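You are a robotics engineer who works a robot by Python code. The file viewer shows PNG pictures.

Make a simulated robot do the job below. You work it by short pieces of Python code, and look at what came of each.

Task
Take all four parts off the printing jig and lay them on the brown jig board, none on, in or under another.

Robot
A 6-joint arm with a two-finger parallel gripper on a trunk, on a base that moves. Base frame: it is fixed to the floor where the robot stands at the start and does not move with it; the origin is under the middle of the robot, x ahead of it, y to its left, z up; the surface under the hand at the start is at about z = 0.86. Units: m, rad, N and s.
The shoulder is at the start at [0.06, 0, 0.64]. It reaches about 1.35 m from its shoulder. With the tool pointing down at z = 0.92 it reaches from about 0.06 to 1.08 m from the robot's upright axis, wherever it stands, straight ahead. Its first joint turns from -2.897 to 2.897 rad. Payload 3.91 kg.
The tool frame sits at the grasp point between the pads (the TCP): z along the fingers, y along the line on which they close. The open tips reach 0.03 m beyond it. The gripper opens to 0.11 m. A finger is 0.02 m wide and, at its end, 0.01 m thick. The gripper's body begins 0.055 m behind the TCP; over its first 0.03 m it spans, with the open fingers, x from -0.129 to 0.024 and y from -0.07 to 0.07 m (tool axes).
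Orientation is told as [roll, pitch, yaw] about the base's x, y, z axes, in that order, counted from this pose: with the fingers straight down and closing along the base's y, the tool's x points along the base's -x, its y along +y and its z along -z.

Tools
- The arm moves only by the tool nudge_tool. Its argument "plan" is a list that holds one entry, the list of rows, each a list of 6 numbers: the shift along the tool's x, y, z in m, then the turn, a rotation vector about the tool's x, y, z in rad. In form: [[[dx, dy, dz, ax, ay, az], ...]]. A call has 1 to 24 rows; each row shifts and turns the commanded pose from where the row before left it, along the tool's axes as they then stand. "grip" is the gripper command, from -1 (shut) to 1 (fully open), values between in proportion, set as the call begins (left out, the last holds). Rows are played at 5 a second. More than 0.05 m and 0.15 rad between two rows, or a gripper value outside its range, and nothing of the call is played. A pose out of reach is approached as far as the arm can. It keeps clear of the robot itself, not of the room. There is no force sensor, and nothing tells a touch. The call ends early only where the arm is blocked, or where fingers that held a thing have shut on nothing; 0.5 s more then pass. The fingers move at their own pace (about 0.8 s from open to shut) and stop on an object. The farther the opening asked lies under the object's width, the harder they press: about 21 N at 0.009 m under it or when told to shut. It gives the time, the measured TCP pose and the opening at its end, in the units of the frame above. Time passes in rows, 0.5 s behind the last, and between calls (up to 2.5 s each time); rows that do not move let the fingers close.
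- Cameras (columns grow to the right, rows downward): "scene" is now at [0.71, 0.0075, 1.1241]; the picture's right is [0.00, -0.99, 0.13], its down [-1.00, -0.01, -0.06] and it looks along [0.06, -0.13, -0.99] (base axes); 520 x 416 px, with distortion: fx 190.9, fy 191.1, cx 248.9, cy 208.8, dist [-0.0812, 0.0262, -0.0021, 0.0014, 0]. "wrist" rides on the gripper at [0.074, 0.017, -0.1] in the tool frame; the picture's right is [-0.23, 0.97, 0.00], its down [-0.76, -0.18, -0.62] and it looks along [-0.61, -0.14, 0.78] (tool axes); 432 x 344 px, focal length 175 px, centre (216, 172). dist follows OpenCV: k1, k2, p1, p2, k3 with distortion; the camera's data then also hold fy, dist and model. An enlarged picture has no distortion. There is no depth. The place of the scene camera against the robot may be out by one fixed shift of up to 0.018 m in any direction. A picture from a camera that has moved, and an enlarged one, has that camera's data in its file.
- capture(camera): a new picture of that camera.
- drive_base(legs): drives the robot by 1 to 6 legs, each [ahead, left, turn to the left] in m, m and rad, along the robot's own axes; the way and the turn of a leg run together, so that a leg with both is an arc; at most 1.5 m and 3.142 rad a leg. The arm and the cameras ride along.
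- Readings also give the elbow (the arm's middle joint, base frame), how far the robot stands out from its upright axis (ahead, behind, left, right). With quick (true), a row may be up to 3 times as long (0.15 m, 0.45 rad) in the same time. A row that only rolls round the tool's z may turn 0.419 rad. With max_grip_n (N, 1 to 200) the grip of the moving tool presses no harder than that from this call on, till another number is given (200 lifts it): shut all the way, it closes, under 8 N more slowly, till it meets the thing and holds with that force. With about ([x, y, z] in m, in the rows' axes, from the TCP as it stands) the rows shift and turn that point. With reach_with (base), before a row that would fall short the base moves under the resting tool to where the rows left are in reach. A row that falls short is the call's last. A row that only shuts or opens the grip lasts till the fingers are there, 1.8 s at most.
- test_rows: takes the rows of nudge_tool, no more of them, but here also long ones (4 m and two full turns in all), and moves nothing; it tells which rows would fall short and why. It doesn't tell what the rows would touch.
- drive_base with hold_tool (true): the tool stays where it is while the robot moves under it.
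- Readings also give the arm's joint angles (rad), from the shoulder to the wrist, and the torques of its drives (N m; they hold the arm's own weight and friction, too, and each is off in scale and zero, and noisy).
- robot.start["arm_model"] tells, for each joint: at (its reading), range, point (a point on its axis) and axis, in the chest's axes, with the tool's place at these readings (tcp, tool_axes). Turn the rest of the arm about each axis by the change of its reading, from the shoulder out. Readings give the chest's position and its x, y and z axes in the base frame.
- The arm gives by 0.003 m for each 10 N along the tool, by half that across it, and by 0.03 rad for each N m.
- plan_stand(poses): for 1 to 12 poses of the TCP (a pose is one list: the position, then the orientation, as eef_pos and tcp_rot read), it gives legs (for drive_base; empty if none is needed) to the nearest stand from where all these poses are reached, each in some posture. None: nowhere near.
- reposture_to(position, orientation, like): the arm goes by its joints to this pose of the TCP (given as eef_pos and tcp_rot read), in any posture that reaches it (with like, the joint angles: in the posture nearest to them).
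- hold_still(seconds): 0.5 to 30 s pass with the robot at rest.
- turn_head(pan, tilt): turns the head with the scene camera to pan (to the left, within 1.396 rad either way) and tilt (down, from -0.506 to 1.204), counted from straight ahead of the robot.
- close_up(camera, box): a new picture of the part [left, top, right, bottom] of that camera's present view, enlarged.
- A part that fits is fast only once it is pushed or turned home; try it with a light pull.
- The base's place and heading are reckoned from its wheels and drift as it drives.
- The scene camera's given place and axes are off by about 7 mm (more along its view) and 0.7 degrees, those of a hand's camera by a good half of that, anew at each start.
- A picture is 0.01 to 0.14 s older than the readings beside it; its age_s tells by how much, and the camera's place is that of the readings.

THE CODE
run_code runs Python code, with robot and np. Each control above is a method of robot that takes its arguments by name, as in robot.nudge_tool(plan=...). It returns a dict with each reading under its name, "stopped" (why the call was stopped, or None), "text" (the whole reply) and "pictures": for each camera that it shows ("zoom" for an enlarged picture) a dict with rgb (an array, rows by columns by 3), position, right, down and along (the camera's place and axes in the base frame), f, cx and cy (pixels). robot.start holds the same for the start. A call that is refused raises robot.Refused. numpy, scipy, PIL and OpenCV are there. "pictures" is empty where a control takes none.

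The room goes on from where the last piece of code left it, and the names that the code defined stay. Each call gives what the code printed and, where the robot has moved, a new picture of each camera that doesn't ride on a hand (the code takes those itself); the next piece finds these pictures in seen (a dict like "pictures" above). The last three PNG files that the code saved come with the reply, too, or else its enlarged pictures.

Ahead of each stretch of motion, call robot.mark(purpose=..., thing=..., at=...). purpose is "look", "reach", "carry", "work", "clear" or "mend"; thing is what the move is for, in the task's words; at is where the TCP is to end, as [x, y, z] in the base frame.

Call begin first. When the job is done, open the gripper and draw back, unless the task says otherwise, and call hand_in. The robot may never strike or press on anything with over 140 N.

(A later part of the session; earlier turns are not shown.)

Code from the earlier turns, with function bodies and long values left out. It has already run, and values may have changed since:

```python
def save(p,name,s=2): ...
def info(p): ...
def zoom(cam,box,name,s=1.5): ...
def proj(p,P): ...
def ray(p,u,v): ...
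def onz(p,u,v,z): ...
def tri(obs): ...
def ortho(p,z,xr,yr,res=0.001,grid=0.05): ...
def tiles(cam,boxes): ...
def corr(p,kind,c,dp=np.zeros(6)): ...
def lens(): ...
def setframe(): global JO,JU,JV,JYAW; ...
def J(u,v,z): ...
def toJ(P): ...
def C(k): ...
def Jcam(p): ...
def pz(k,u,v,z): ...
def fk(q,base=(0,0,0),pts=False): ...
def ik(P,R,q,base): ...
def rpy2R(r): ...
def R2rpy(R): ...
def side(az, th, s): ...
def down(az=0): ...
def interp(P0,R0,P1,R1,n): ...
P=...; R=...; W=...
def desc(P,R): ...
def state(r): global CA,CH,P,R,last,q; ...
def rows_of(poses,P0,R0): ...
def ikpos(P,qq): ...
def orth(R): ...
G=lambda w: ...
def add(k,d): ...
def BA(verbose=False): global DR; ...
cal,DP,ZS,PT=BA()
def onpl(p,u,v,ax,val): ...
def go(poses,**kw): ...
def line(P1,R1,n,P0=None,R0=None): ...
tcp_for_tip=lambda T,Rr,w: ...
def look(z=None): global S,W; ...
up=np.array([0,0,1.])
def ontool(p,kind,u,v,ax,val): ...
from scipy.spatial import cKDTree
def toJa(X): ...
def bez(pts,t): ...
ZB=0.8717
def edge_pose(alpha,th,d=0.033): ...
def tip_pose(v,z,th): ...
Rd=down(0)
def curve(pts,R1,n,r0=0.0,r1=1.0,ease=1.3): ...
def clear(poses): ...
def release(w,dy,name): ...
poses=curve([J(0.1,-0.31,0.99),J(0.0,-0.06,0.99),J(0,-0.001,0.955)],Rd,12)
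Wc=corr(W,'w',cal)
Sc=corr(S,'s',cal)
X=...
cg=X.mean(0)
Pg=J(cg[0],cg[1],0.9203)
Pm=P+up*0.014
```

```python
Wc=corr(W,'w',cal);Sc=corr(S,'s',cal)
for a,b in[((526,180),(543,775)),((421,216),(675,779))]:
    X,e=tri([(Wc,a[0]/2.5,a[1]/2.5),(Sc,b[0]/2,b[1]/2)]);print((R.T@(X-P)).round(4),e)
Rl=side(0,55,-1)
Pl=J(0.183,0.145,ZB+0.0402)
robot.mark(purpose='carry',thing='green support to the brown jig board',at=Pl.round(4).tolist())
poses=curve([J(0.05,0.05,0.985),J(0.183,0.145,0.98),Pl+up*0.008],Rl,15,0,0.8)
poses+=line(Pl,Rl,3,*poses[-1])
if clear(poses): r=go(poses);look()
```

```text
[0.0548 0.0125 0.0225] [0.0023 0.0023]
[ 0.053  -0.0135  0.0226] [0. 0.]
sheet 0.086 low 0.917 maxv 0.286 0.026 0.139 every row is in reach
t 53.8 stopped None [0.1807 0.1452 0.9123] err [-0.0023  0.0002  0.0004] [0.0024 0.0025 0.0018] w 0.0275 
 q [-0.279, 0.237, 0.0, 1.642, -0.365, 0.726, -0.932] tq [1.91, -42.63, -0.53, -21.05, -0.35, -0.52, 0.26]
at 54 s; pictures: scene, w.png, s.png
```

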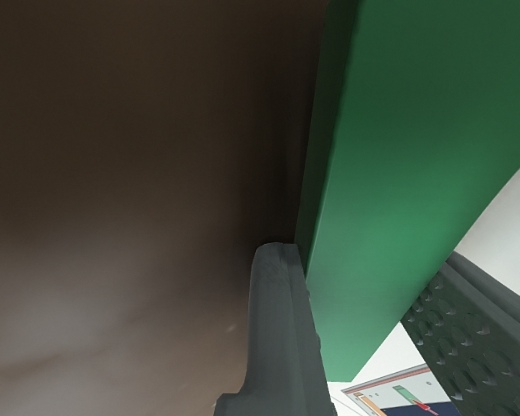

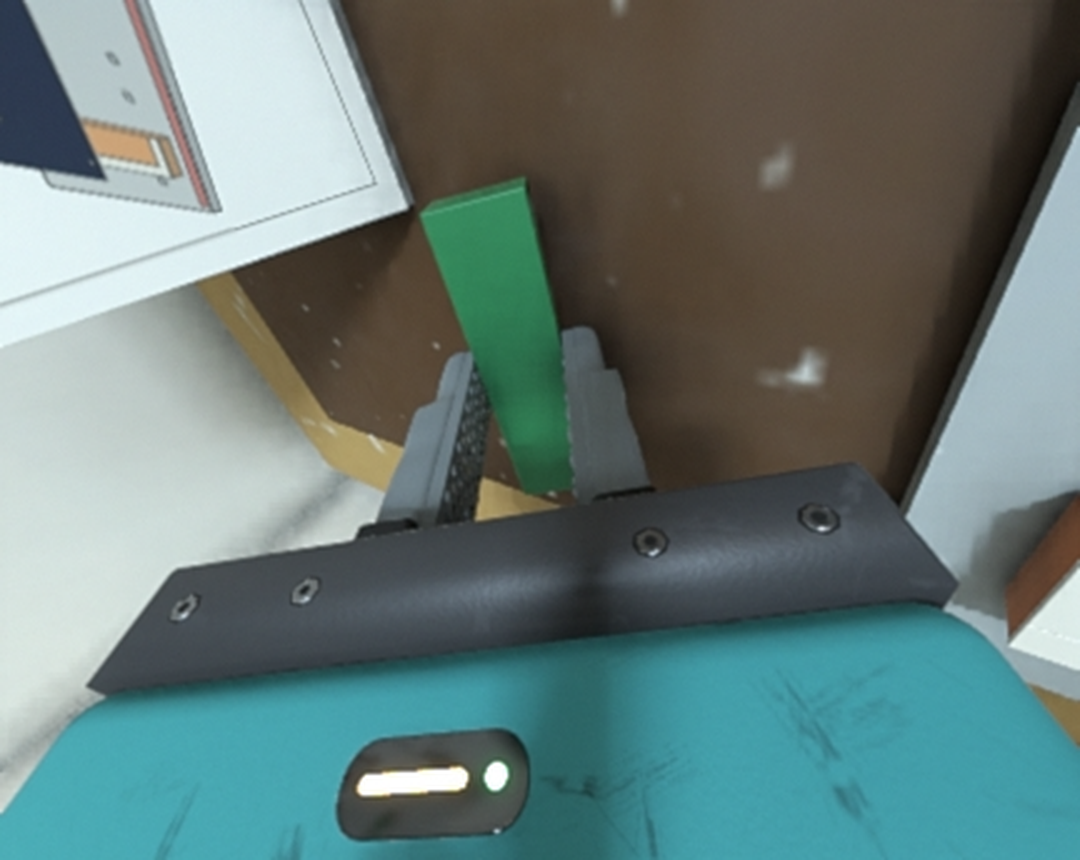

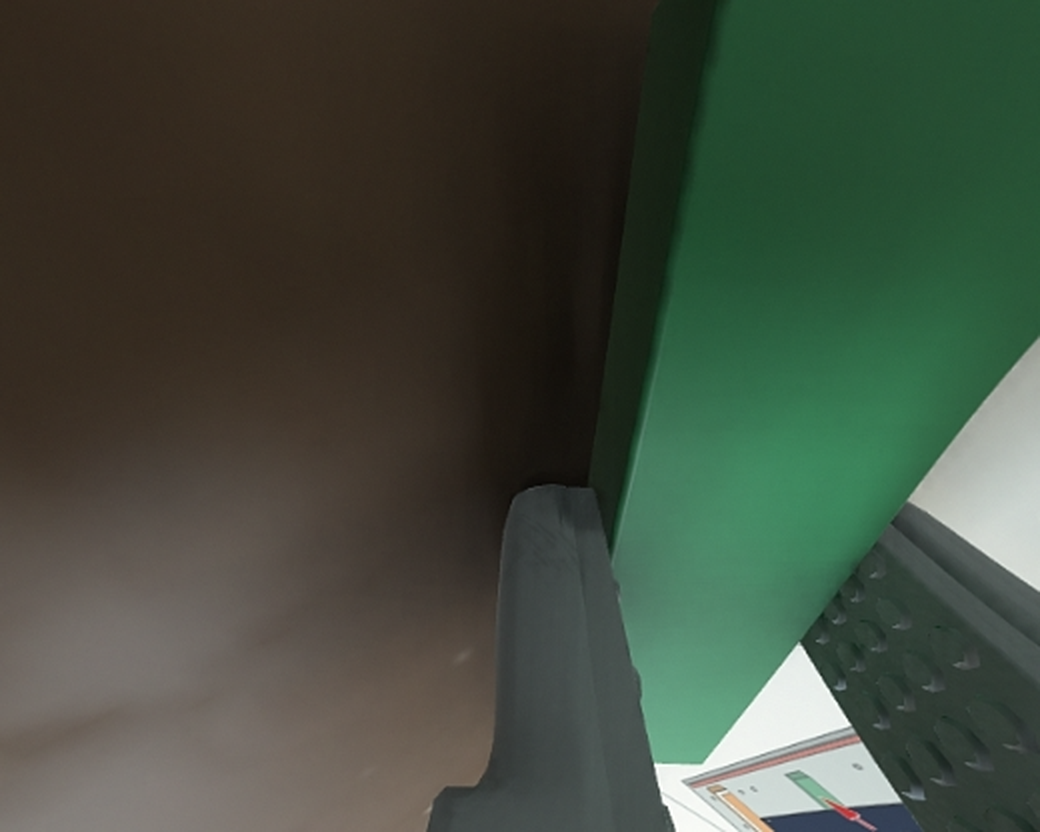

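```python
r=release(0.037,-0.001,'green support');look()
```

```text
t 55.9 stopped None [0.1674 0.1462 0.9324] err [ 0.0001  0.0011 -0.001 ] [-0.001   0.0002  0.004 ] w 0.0374 
 q [-0.286, 0.211, 0.0, 1.641, -0.358, 0.756, -0.939] tq [0.54, -40.43, -0.46, -22.6, -0.13, -0.93, 0.33]
at 56 s; pictures: scene, w.png, s.png
```

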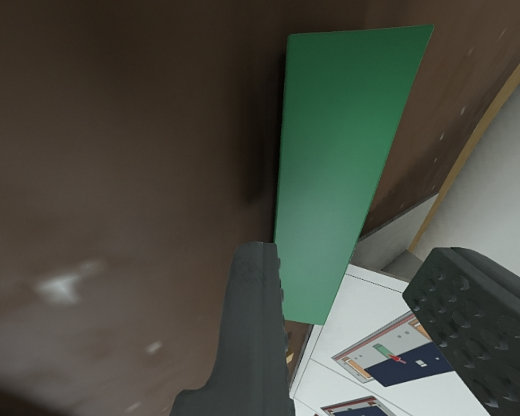

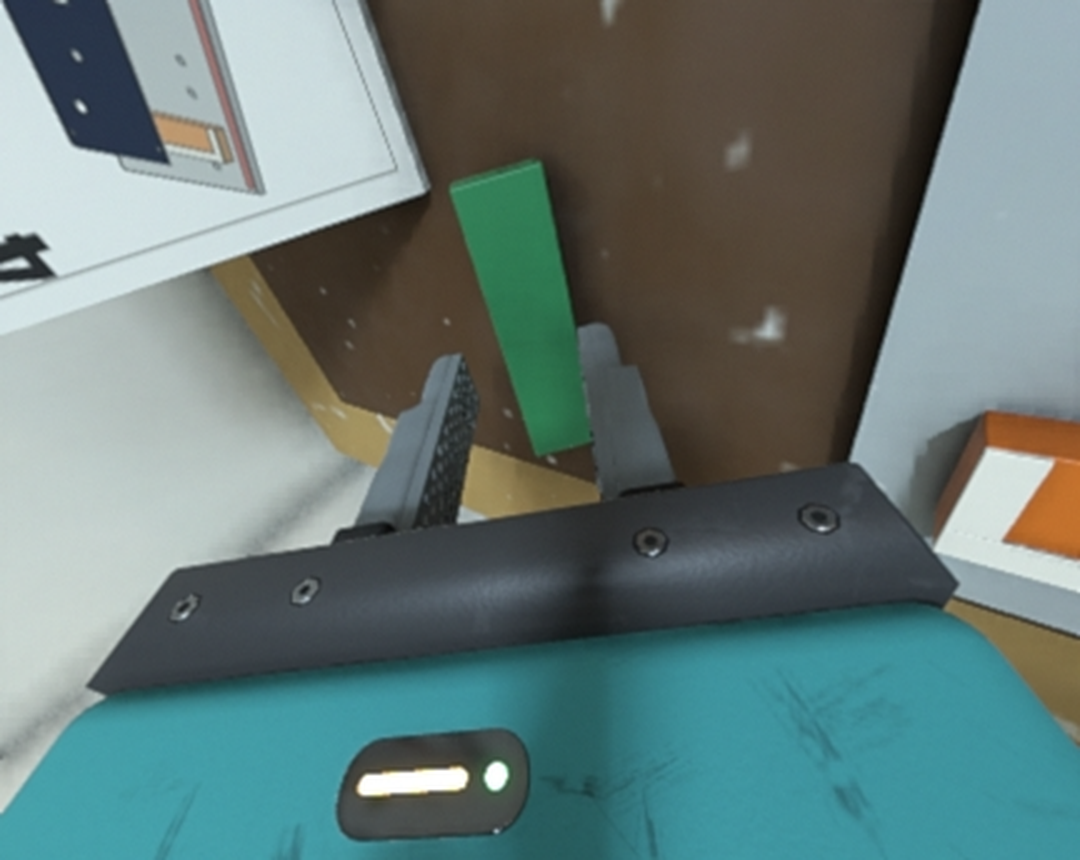

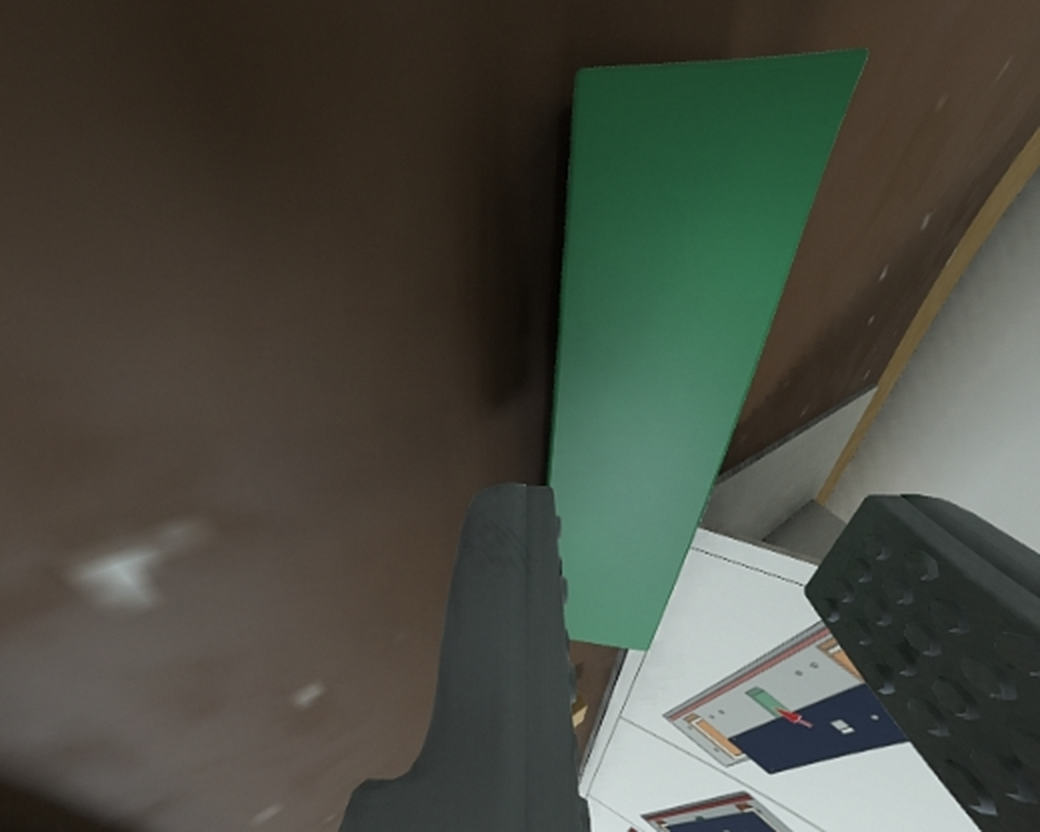

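```python
Wc=corr(W,'w',cal);Sc=corr(S,'s',cal)
print([toJ(tri([(Wc,a[0]/2.5,a[1]/2.5),(Sc,b[0]/2,b[1]/2)])[0]).round(4) for a,b in[((450,190),(650,651)),((537,456),(869,47))]])
poses=curve([J(0.13,0.146,0.99),J(0.02,0.172,0.985),J(0,0.172,0.957)],Rd,13)
robot.mark(purpose='reach',thing='left orange nest on the printing jig',at=J(0,0.172,0.92).round(4).tolist())
if clear(poses): r=go(poses,grip=G(0.06));look()
```

```text
[array([0.2007, 0.0927, 0.9019]), array([0.2007, 0.1995, 0.9012])]
sheet 0.117 low 0.944 maxv 0.328 0.021 0.128 every row is in reach
t 58.9 stopped None [0.0013 0.1728 0.955 ] err [ 0.0013  0.0008 -0.002 ] [-0.001   0.0002 -0.0044] w 0.0604 
 q [-0.354, 0.143, 0.0, 1.616, 0.0, 1.381, 0.515] tq [0.72, -37.39, -0.49, -21.97, 0.02, -0.31, 0.29]
at 59 s; pictures: scene, w.png, s.png
```

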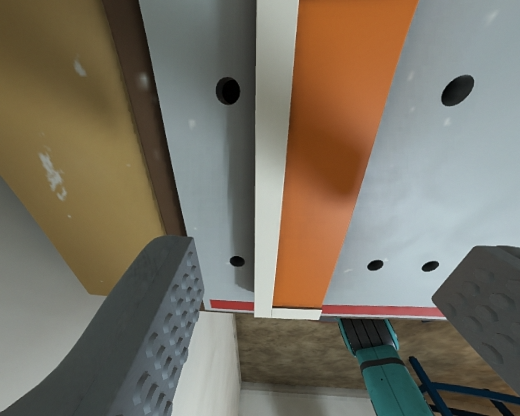

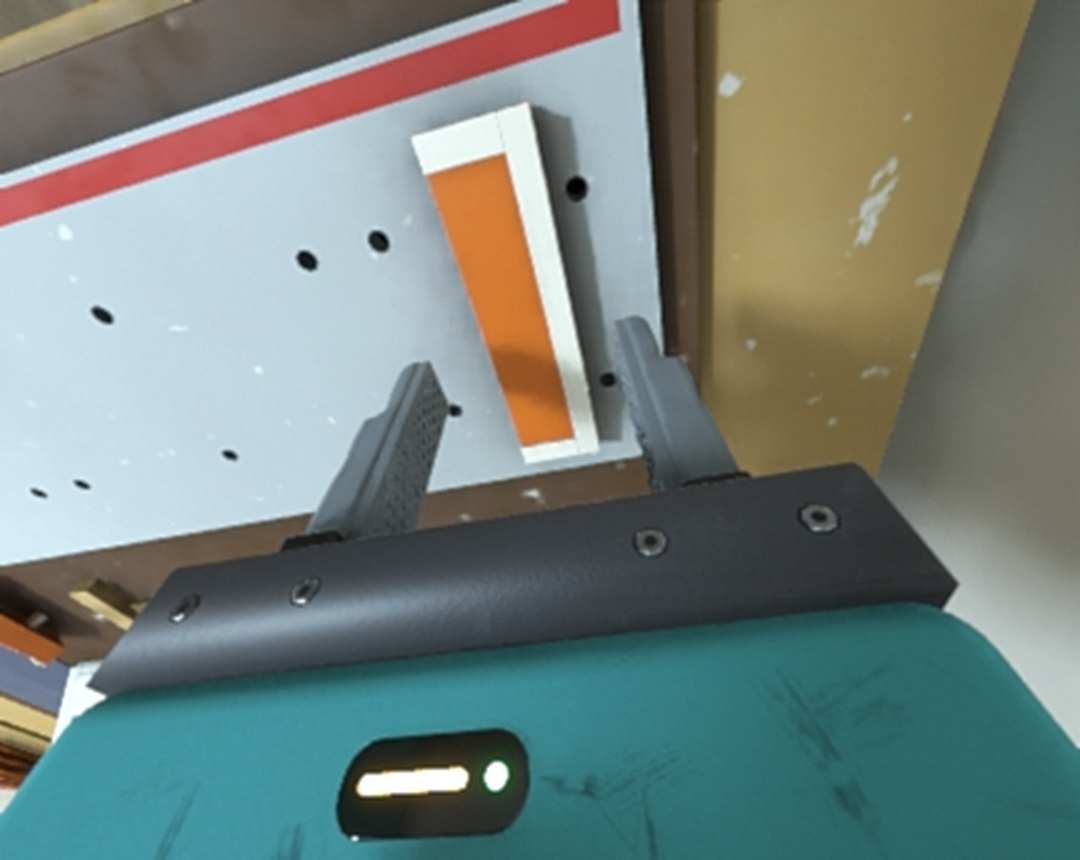

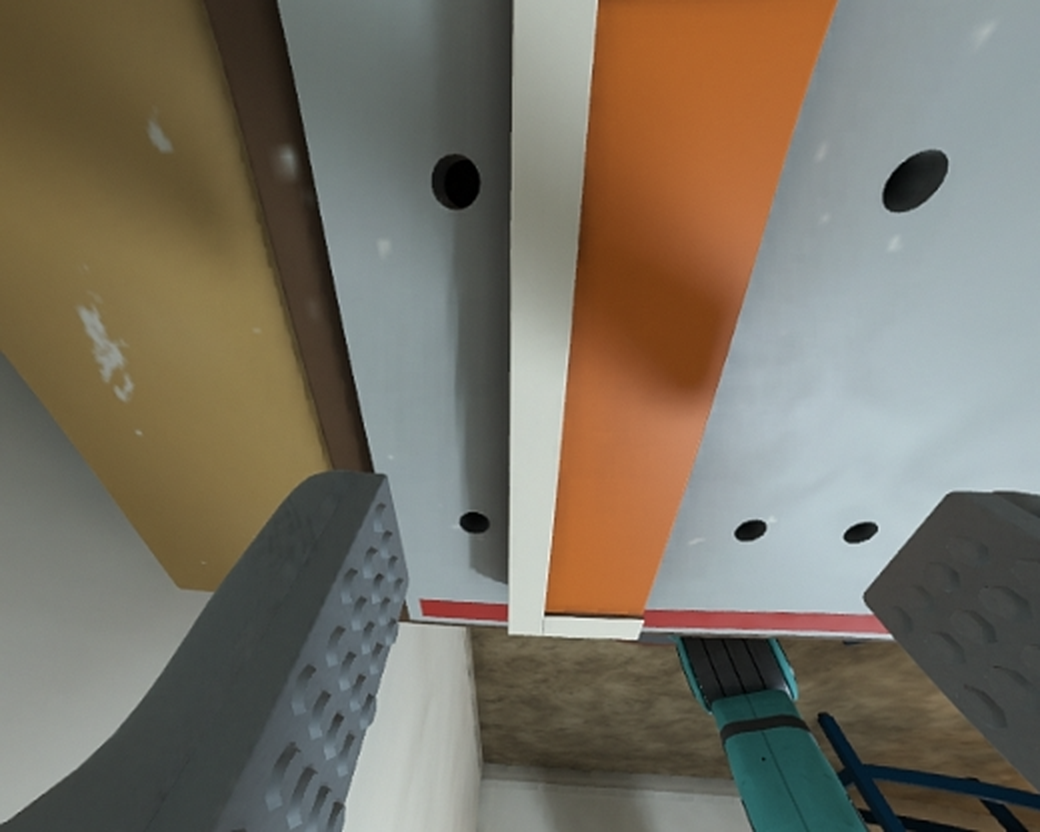

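```python
Wc=corr(W,'w',cal);Sc=corr(S,'s',cal)
X=np.array([onpl(Wc,u/2.5,v/2.5,2,0.8992) for u,v in[(411,138),(528,101),(526,463),(597,450)]]);print(X,[onpl(Sc,u/2,v/2,2,0.8992) for u,v in[(508,634),(639,640)]]);cg=X.mean(0)
assert abs(cg[0])<0.004 and abs(cg[1]-0.172)<0.004
r=go(line(J(cg[0],cg[1],0.9203),Rd,4))
r=go([(P,R)],grip=-1)
Rl=side(0,61,-1);Pl=J(0.123,0.145,ZB+0.0415)
robot.mark(purpose='carry',thing='left orange nest to the brown jig board',at=Pl.round(4).tolist())
Pm=P+up*0.014
r=go(line(Pm,R,4)+line(P+up*0.035,R,2,Pm,R));look()
```

```text
[[-0.0673  0.1531  0.8992]
 [-0.0677  0.1897  0.8992]
 [ 0.0695  0.1531  0.8992]
 [ 0.0694  0.1883  0.8992]] [array([-0.0681,  0.19  ,  0.8992]), array([-0.0683,  0.1537,  0.8992])]
t 60.2 stopped None [0.0002 0.1688 0.9203] err [-0.0008 -0.0022  0.    ] [-0.0002  0.0051  0.0046] w 0.0604 
 q [-0.351, 0.148, 0.0, 1.676, 0.0, 1.318, 0.501] tq [0.12, -37.31, -0.33, -21.61, -0.09, -0.51, 0.34]
t 60.7 stopped None [0.0013 0.172  0.9205] err [0.0011 0.0031 0.0002] [ 0.0017 -0.0023 -0.    ] w 0.0359 
 q [-0.351, 0.148, 0.0, 1.672, 0.003, 1.318, 0.501] tq [4.17, -37.42, -0.32, -19.59, -1.15, 0.48, 0.23]
t 62.4 stopped None [0.0013 0.1688 0.9543] err [-0.     -0.0031 -0.0012] [-0.002   0.0003  0.    ] w 0.0359 
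 q [-0.349, 0.14, 0.0, 1.618, 0.002, 1.382, 0.499] tq [1.02, -36.71, -0.46, -22.69, 0.06, -0.31, 0.25]
at 62 s; pictures: scene, w.png, s.png
```

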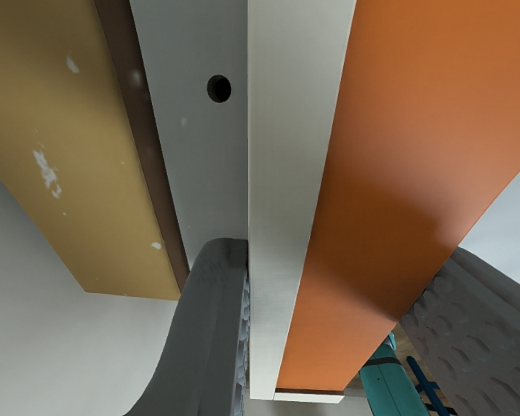

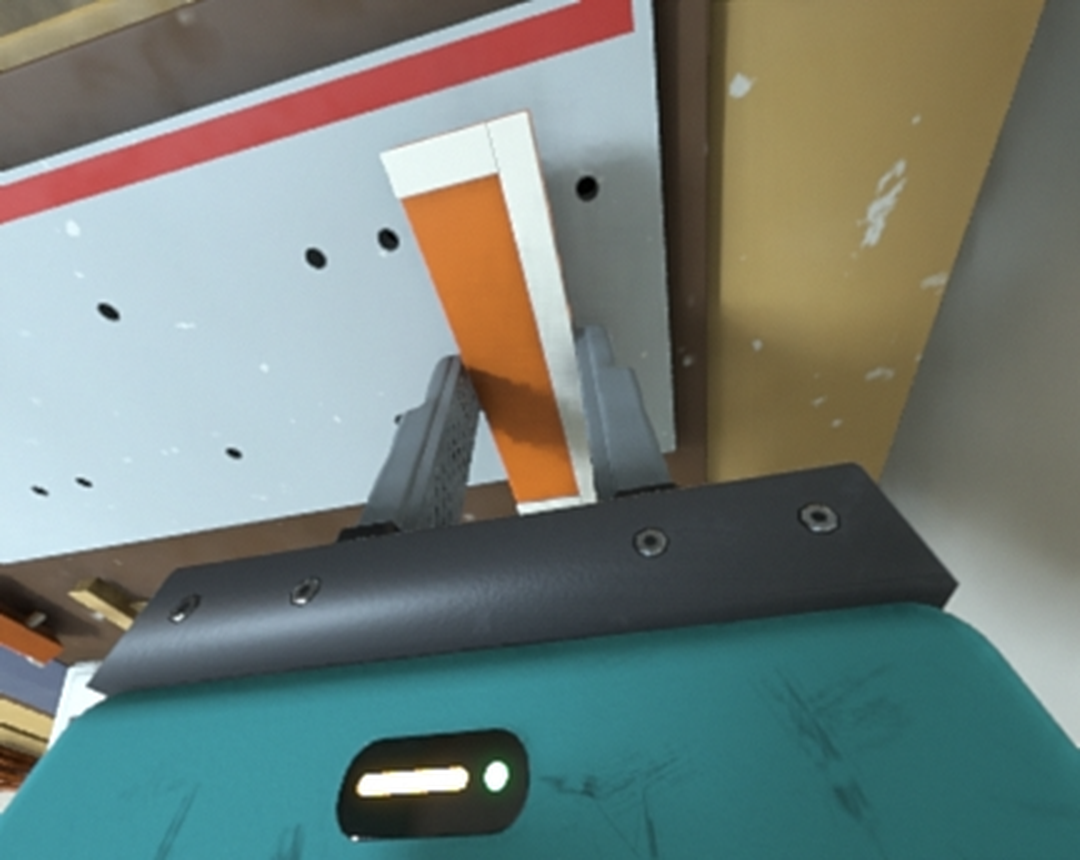

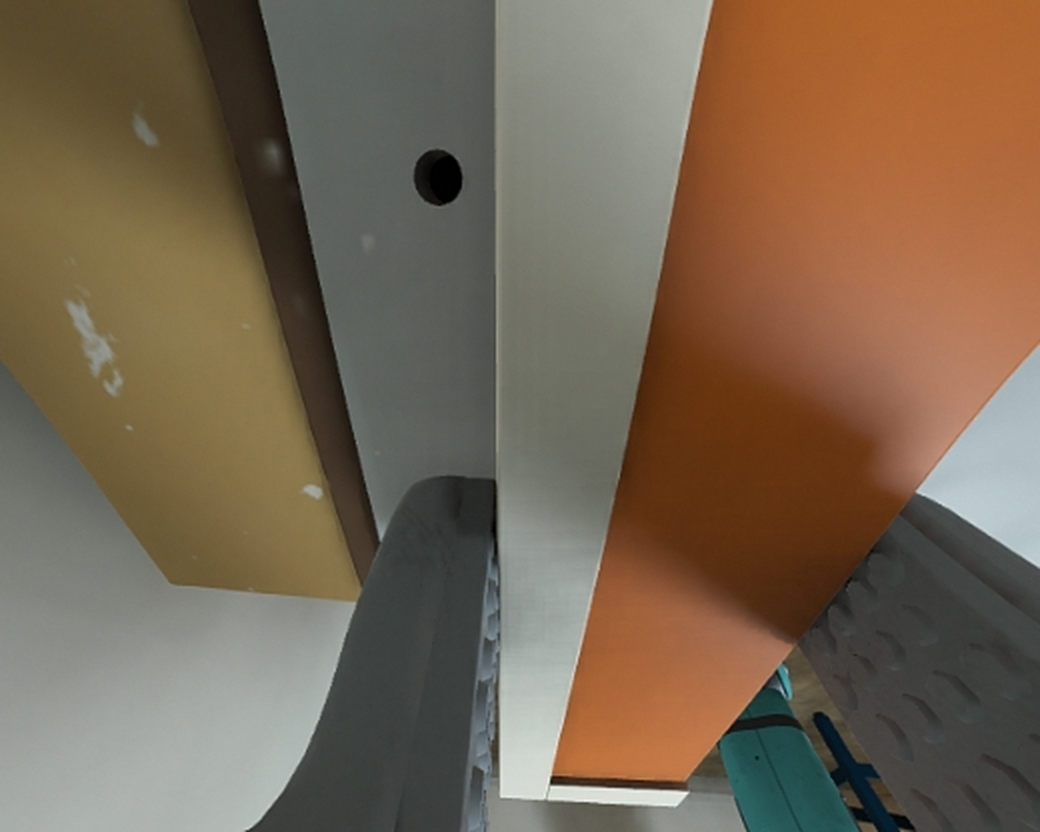

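```python
poses=curve([J(0.03,0.155,0.985),J(0.123,0.145,0.98),Pl+up*0.008],Rl,15,0,0.8)
poses+=line(Pl,Rl,3,*poses[-1])
nest=np.array([[x,y,z] for x in np.linspace(-0.068,0.068,15) for y in(-0.018,0,0.018) for z in(0.021,0.036)]+[[x,0,0.046] for x in(-.04,.04)]+[[0,y,0.03] for y in(-.028,.028)])
KG=cKDTree([[u,v,z] for u in np.linspace(0.18,0.21,7) for v in np.linspace(0.092,0.2,23) for z in np.linspace(0.872,0.902,7)])
dg=min(KG.query(toJa(p_+nest@r_.T))[0].min() for p_,r_ in poses);print('to green',dg)
if clear(poses) and dg>0.01: r=go(poses);look()
```

```text
to green 0.018034319286155523
sheet 0.129 low 0.927 maxv 0.322 0.014 0.136 every row is in reach
t 66.3 stopped None [0.1223 0.1446 0.9151] err [-0.0007 -0.0004  0.0019] [-0.0005  0.0033 -0.0042] w 0.0359 
 q [-0.305, 0.173, 0.0, 1.698, -0.3, 0.833, -0.951] tq [0.03, -39.91, -0.5, -23.0, -0.29, -1.07, 0.38]
at 66 s; pictures: scene, w.png, s.png
```

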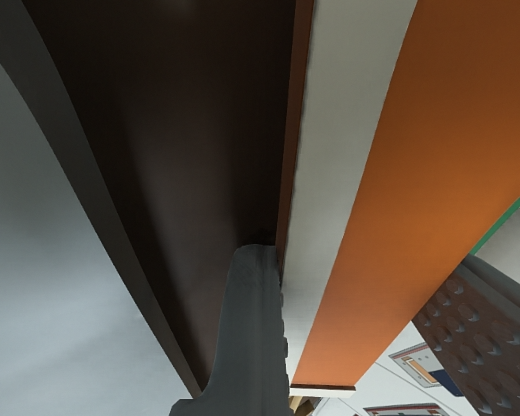

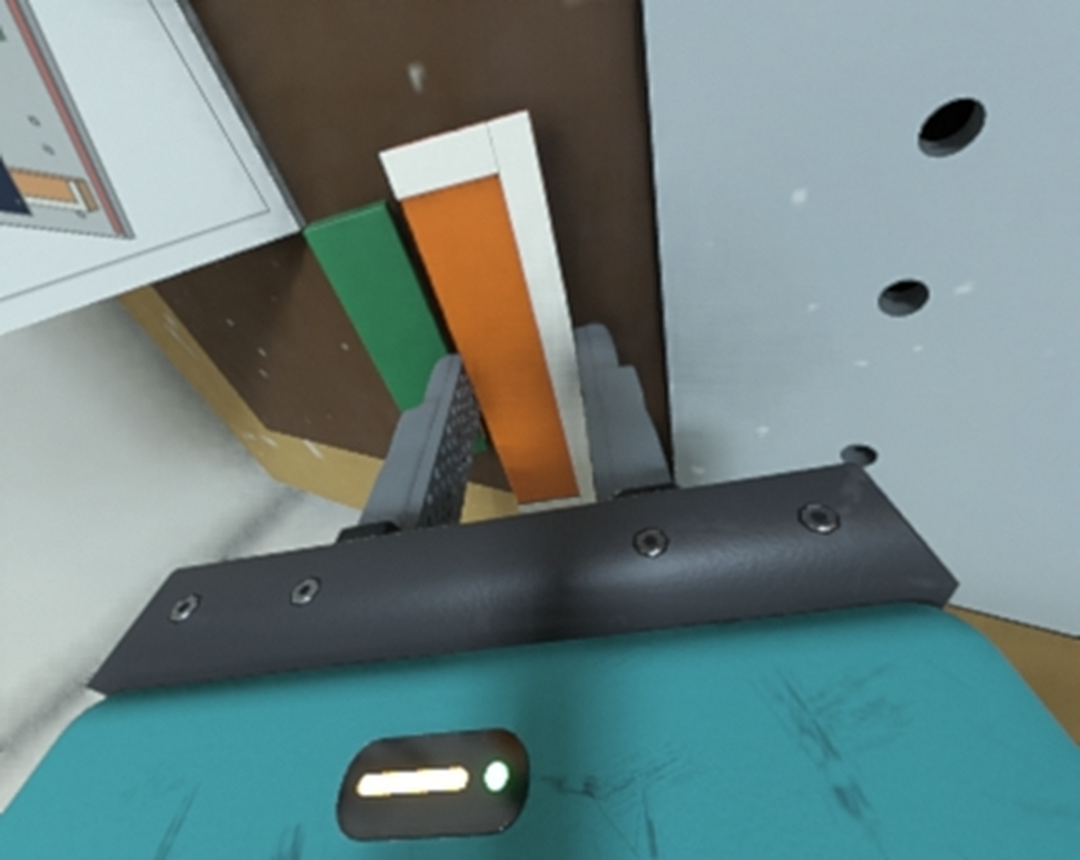

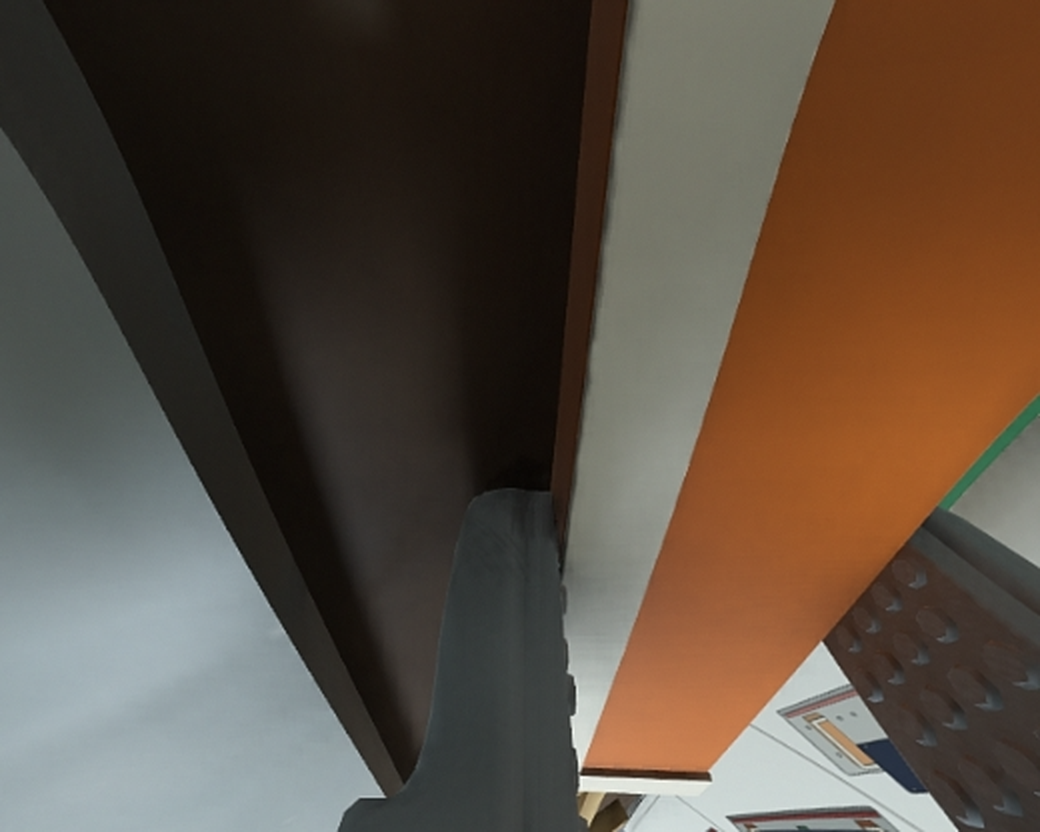

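```python
r=go([(P-up*0.002,R)])
r=release(0.046,-0.002,'left orange nest')
Pf=J(0.04,0.10,1.12)
robot.mark(purpose='clear',thing='left orange nest',at=Pf.round(4).tolist())
poses=curve([P+R@np.array([0,0,-0.08]),Pf],side(0,70,-1),8,ease=1.15)
if clear(poses): r=go(poses,grip=1);look()
```

```text
t 66.7 stopped None [0.1205 0.1453 0.9137] err [-0.0018  0.0007  0.0006] [-0.002   0.0003 -0.    ] w 0.0359 
 q [-0.305, 0.173, 0.0, 1.703, -0.304, 0.829, -0.948] tq [0.16, -39.39, -0.55, -22.14, -0.07, -0.95, 0.31]
t 68.3 stopped None [0.1114 0.1449 0.9368] err [ 0.0012 -0.0006  0.0002] [-0.0025 -0.0026  0.    ] w 0.0453 
 q [-0.312, 0.15, 0.0, 1.689, -0.298, 0.866, -0.956] tq [0.23, -37.73, -0.41, -22.62, -0.18, -0.87, 0.33]
sheet 0.163 low 0.966 maxv 0.281 0.03 0.02 every row is in reach
t 70.5 stopped None [0.0409 0.0994 1.1201] err [ 0.0009 -0.0006  0.0001] [ 0.0053 -0.0048  0.0038] w 0.11 
 q [-0.274, 0.044, 0.0, 1.459, -0.147, 1.312, -1.127] tq [-0.02, -30.98, -0.47, -22.34, -0.13, -0.73, 0.32]
at 70 s; pictures: scene, w.png, s.png
```

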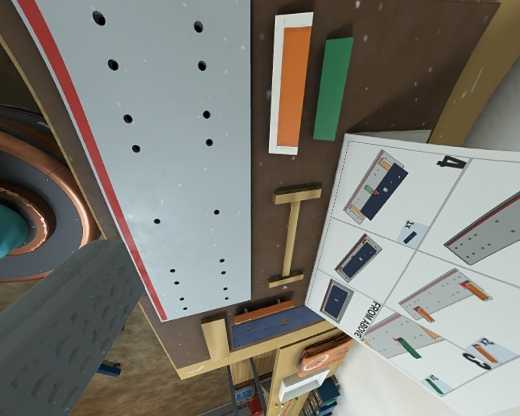

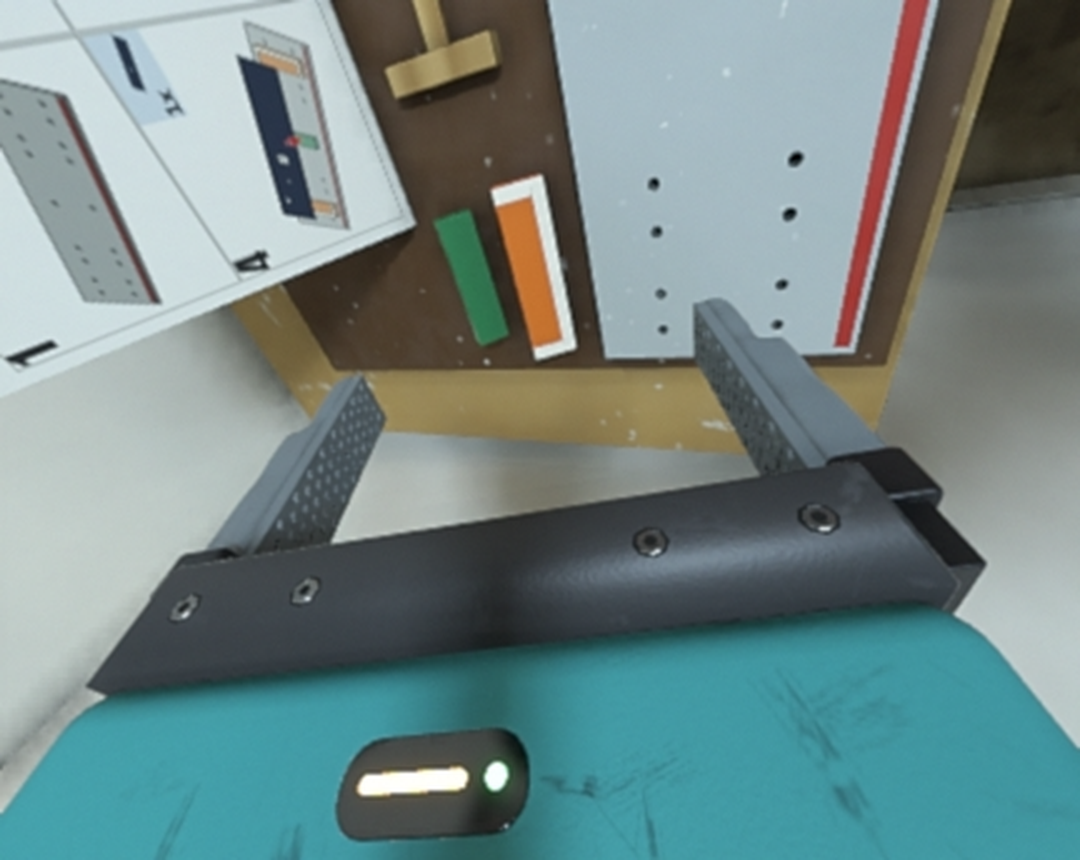

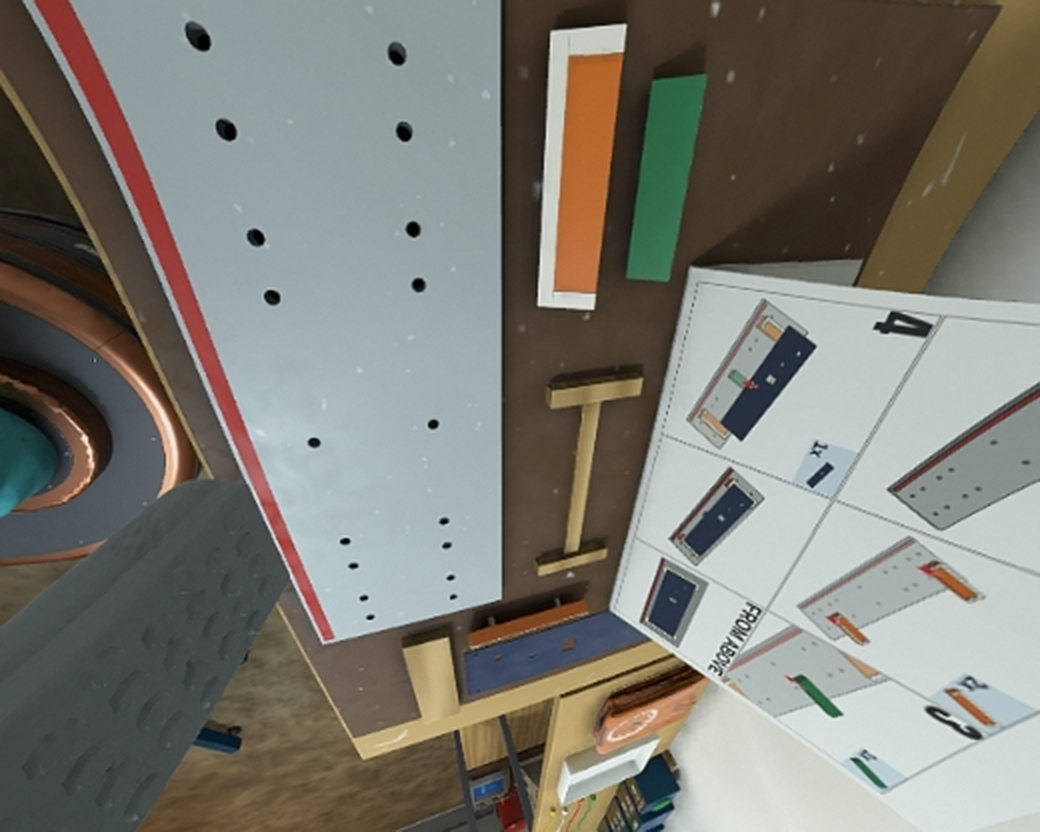

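```python
Sc=corr(S,'s',cal)
for n in('bFR','bNR','shL','shR','HFL','HNR','kFL'): print(n,(proj(Sc,PT[n])[0]*2).round())
Z=zoom('scene',[190,270,350,385],'z.png',2)
```

```text
bFR [501. 599.]
bNR [323. 644.]
shL [692. 268.]
shR [609. 610.]
HFL [643. 377.]
HNR [538. 576.]
kFL [448. 637.]
at 70 s; pictures: z.png
```

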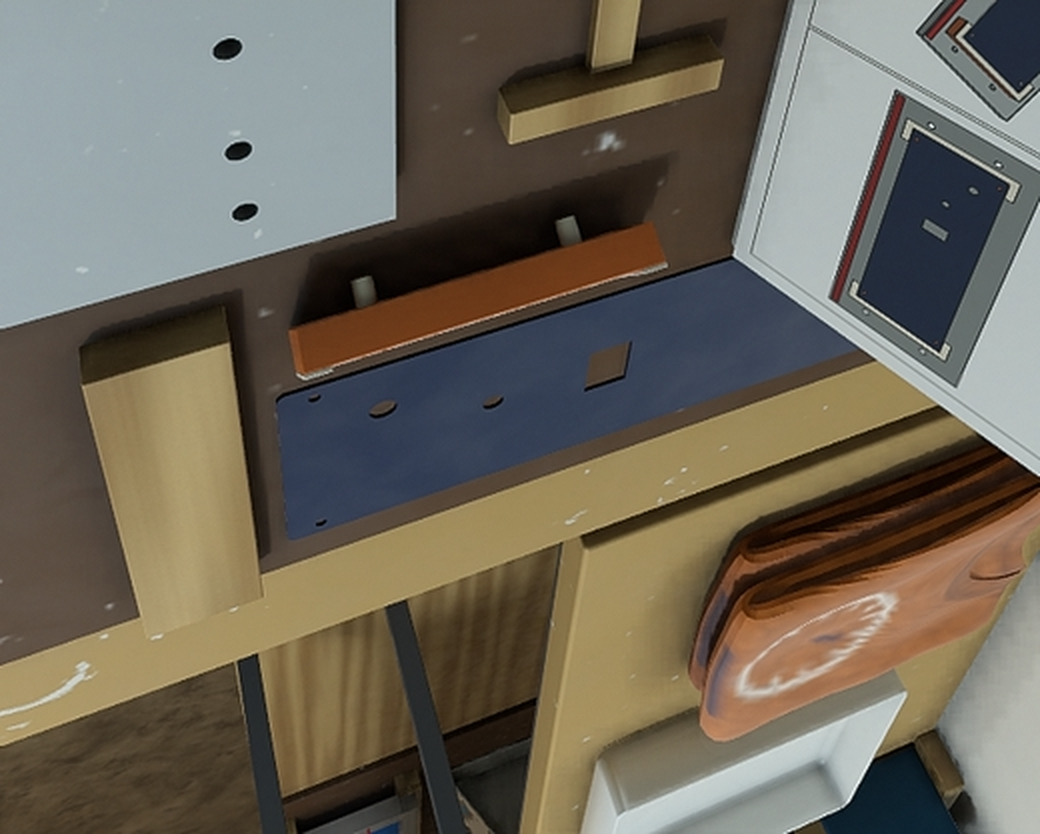

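Request:
hand_in()

```text
Handed in.
```

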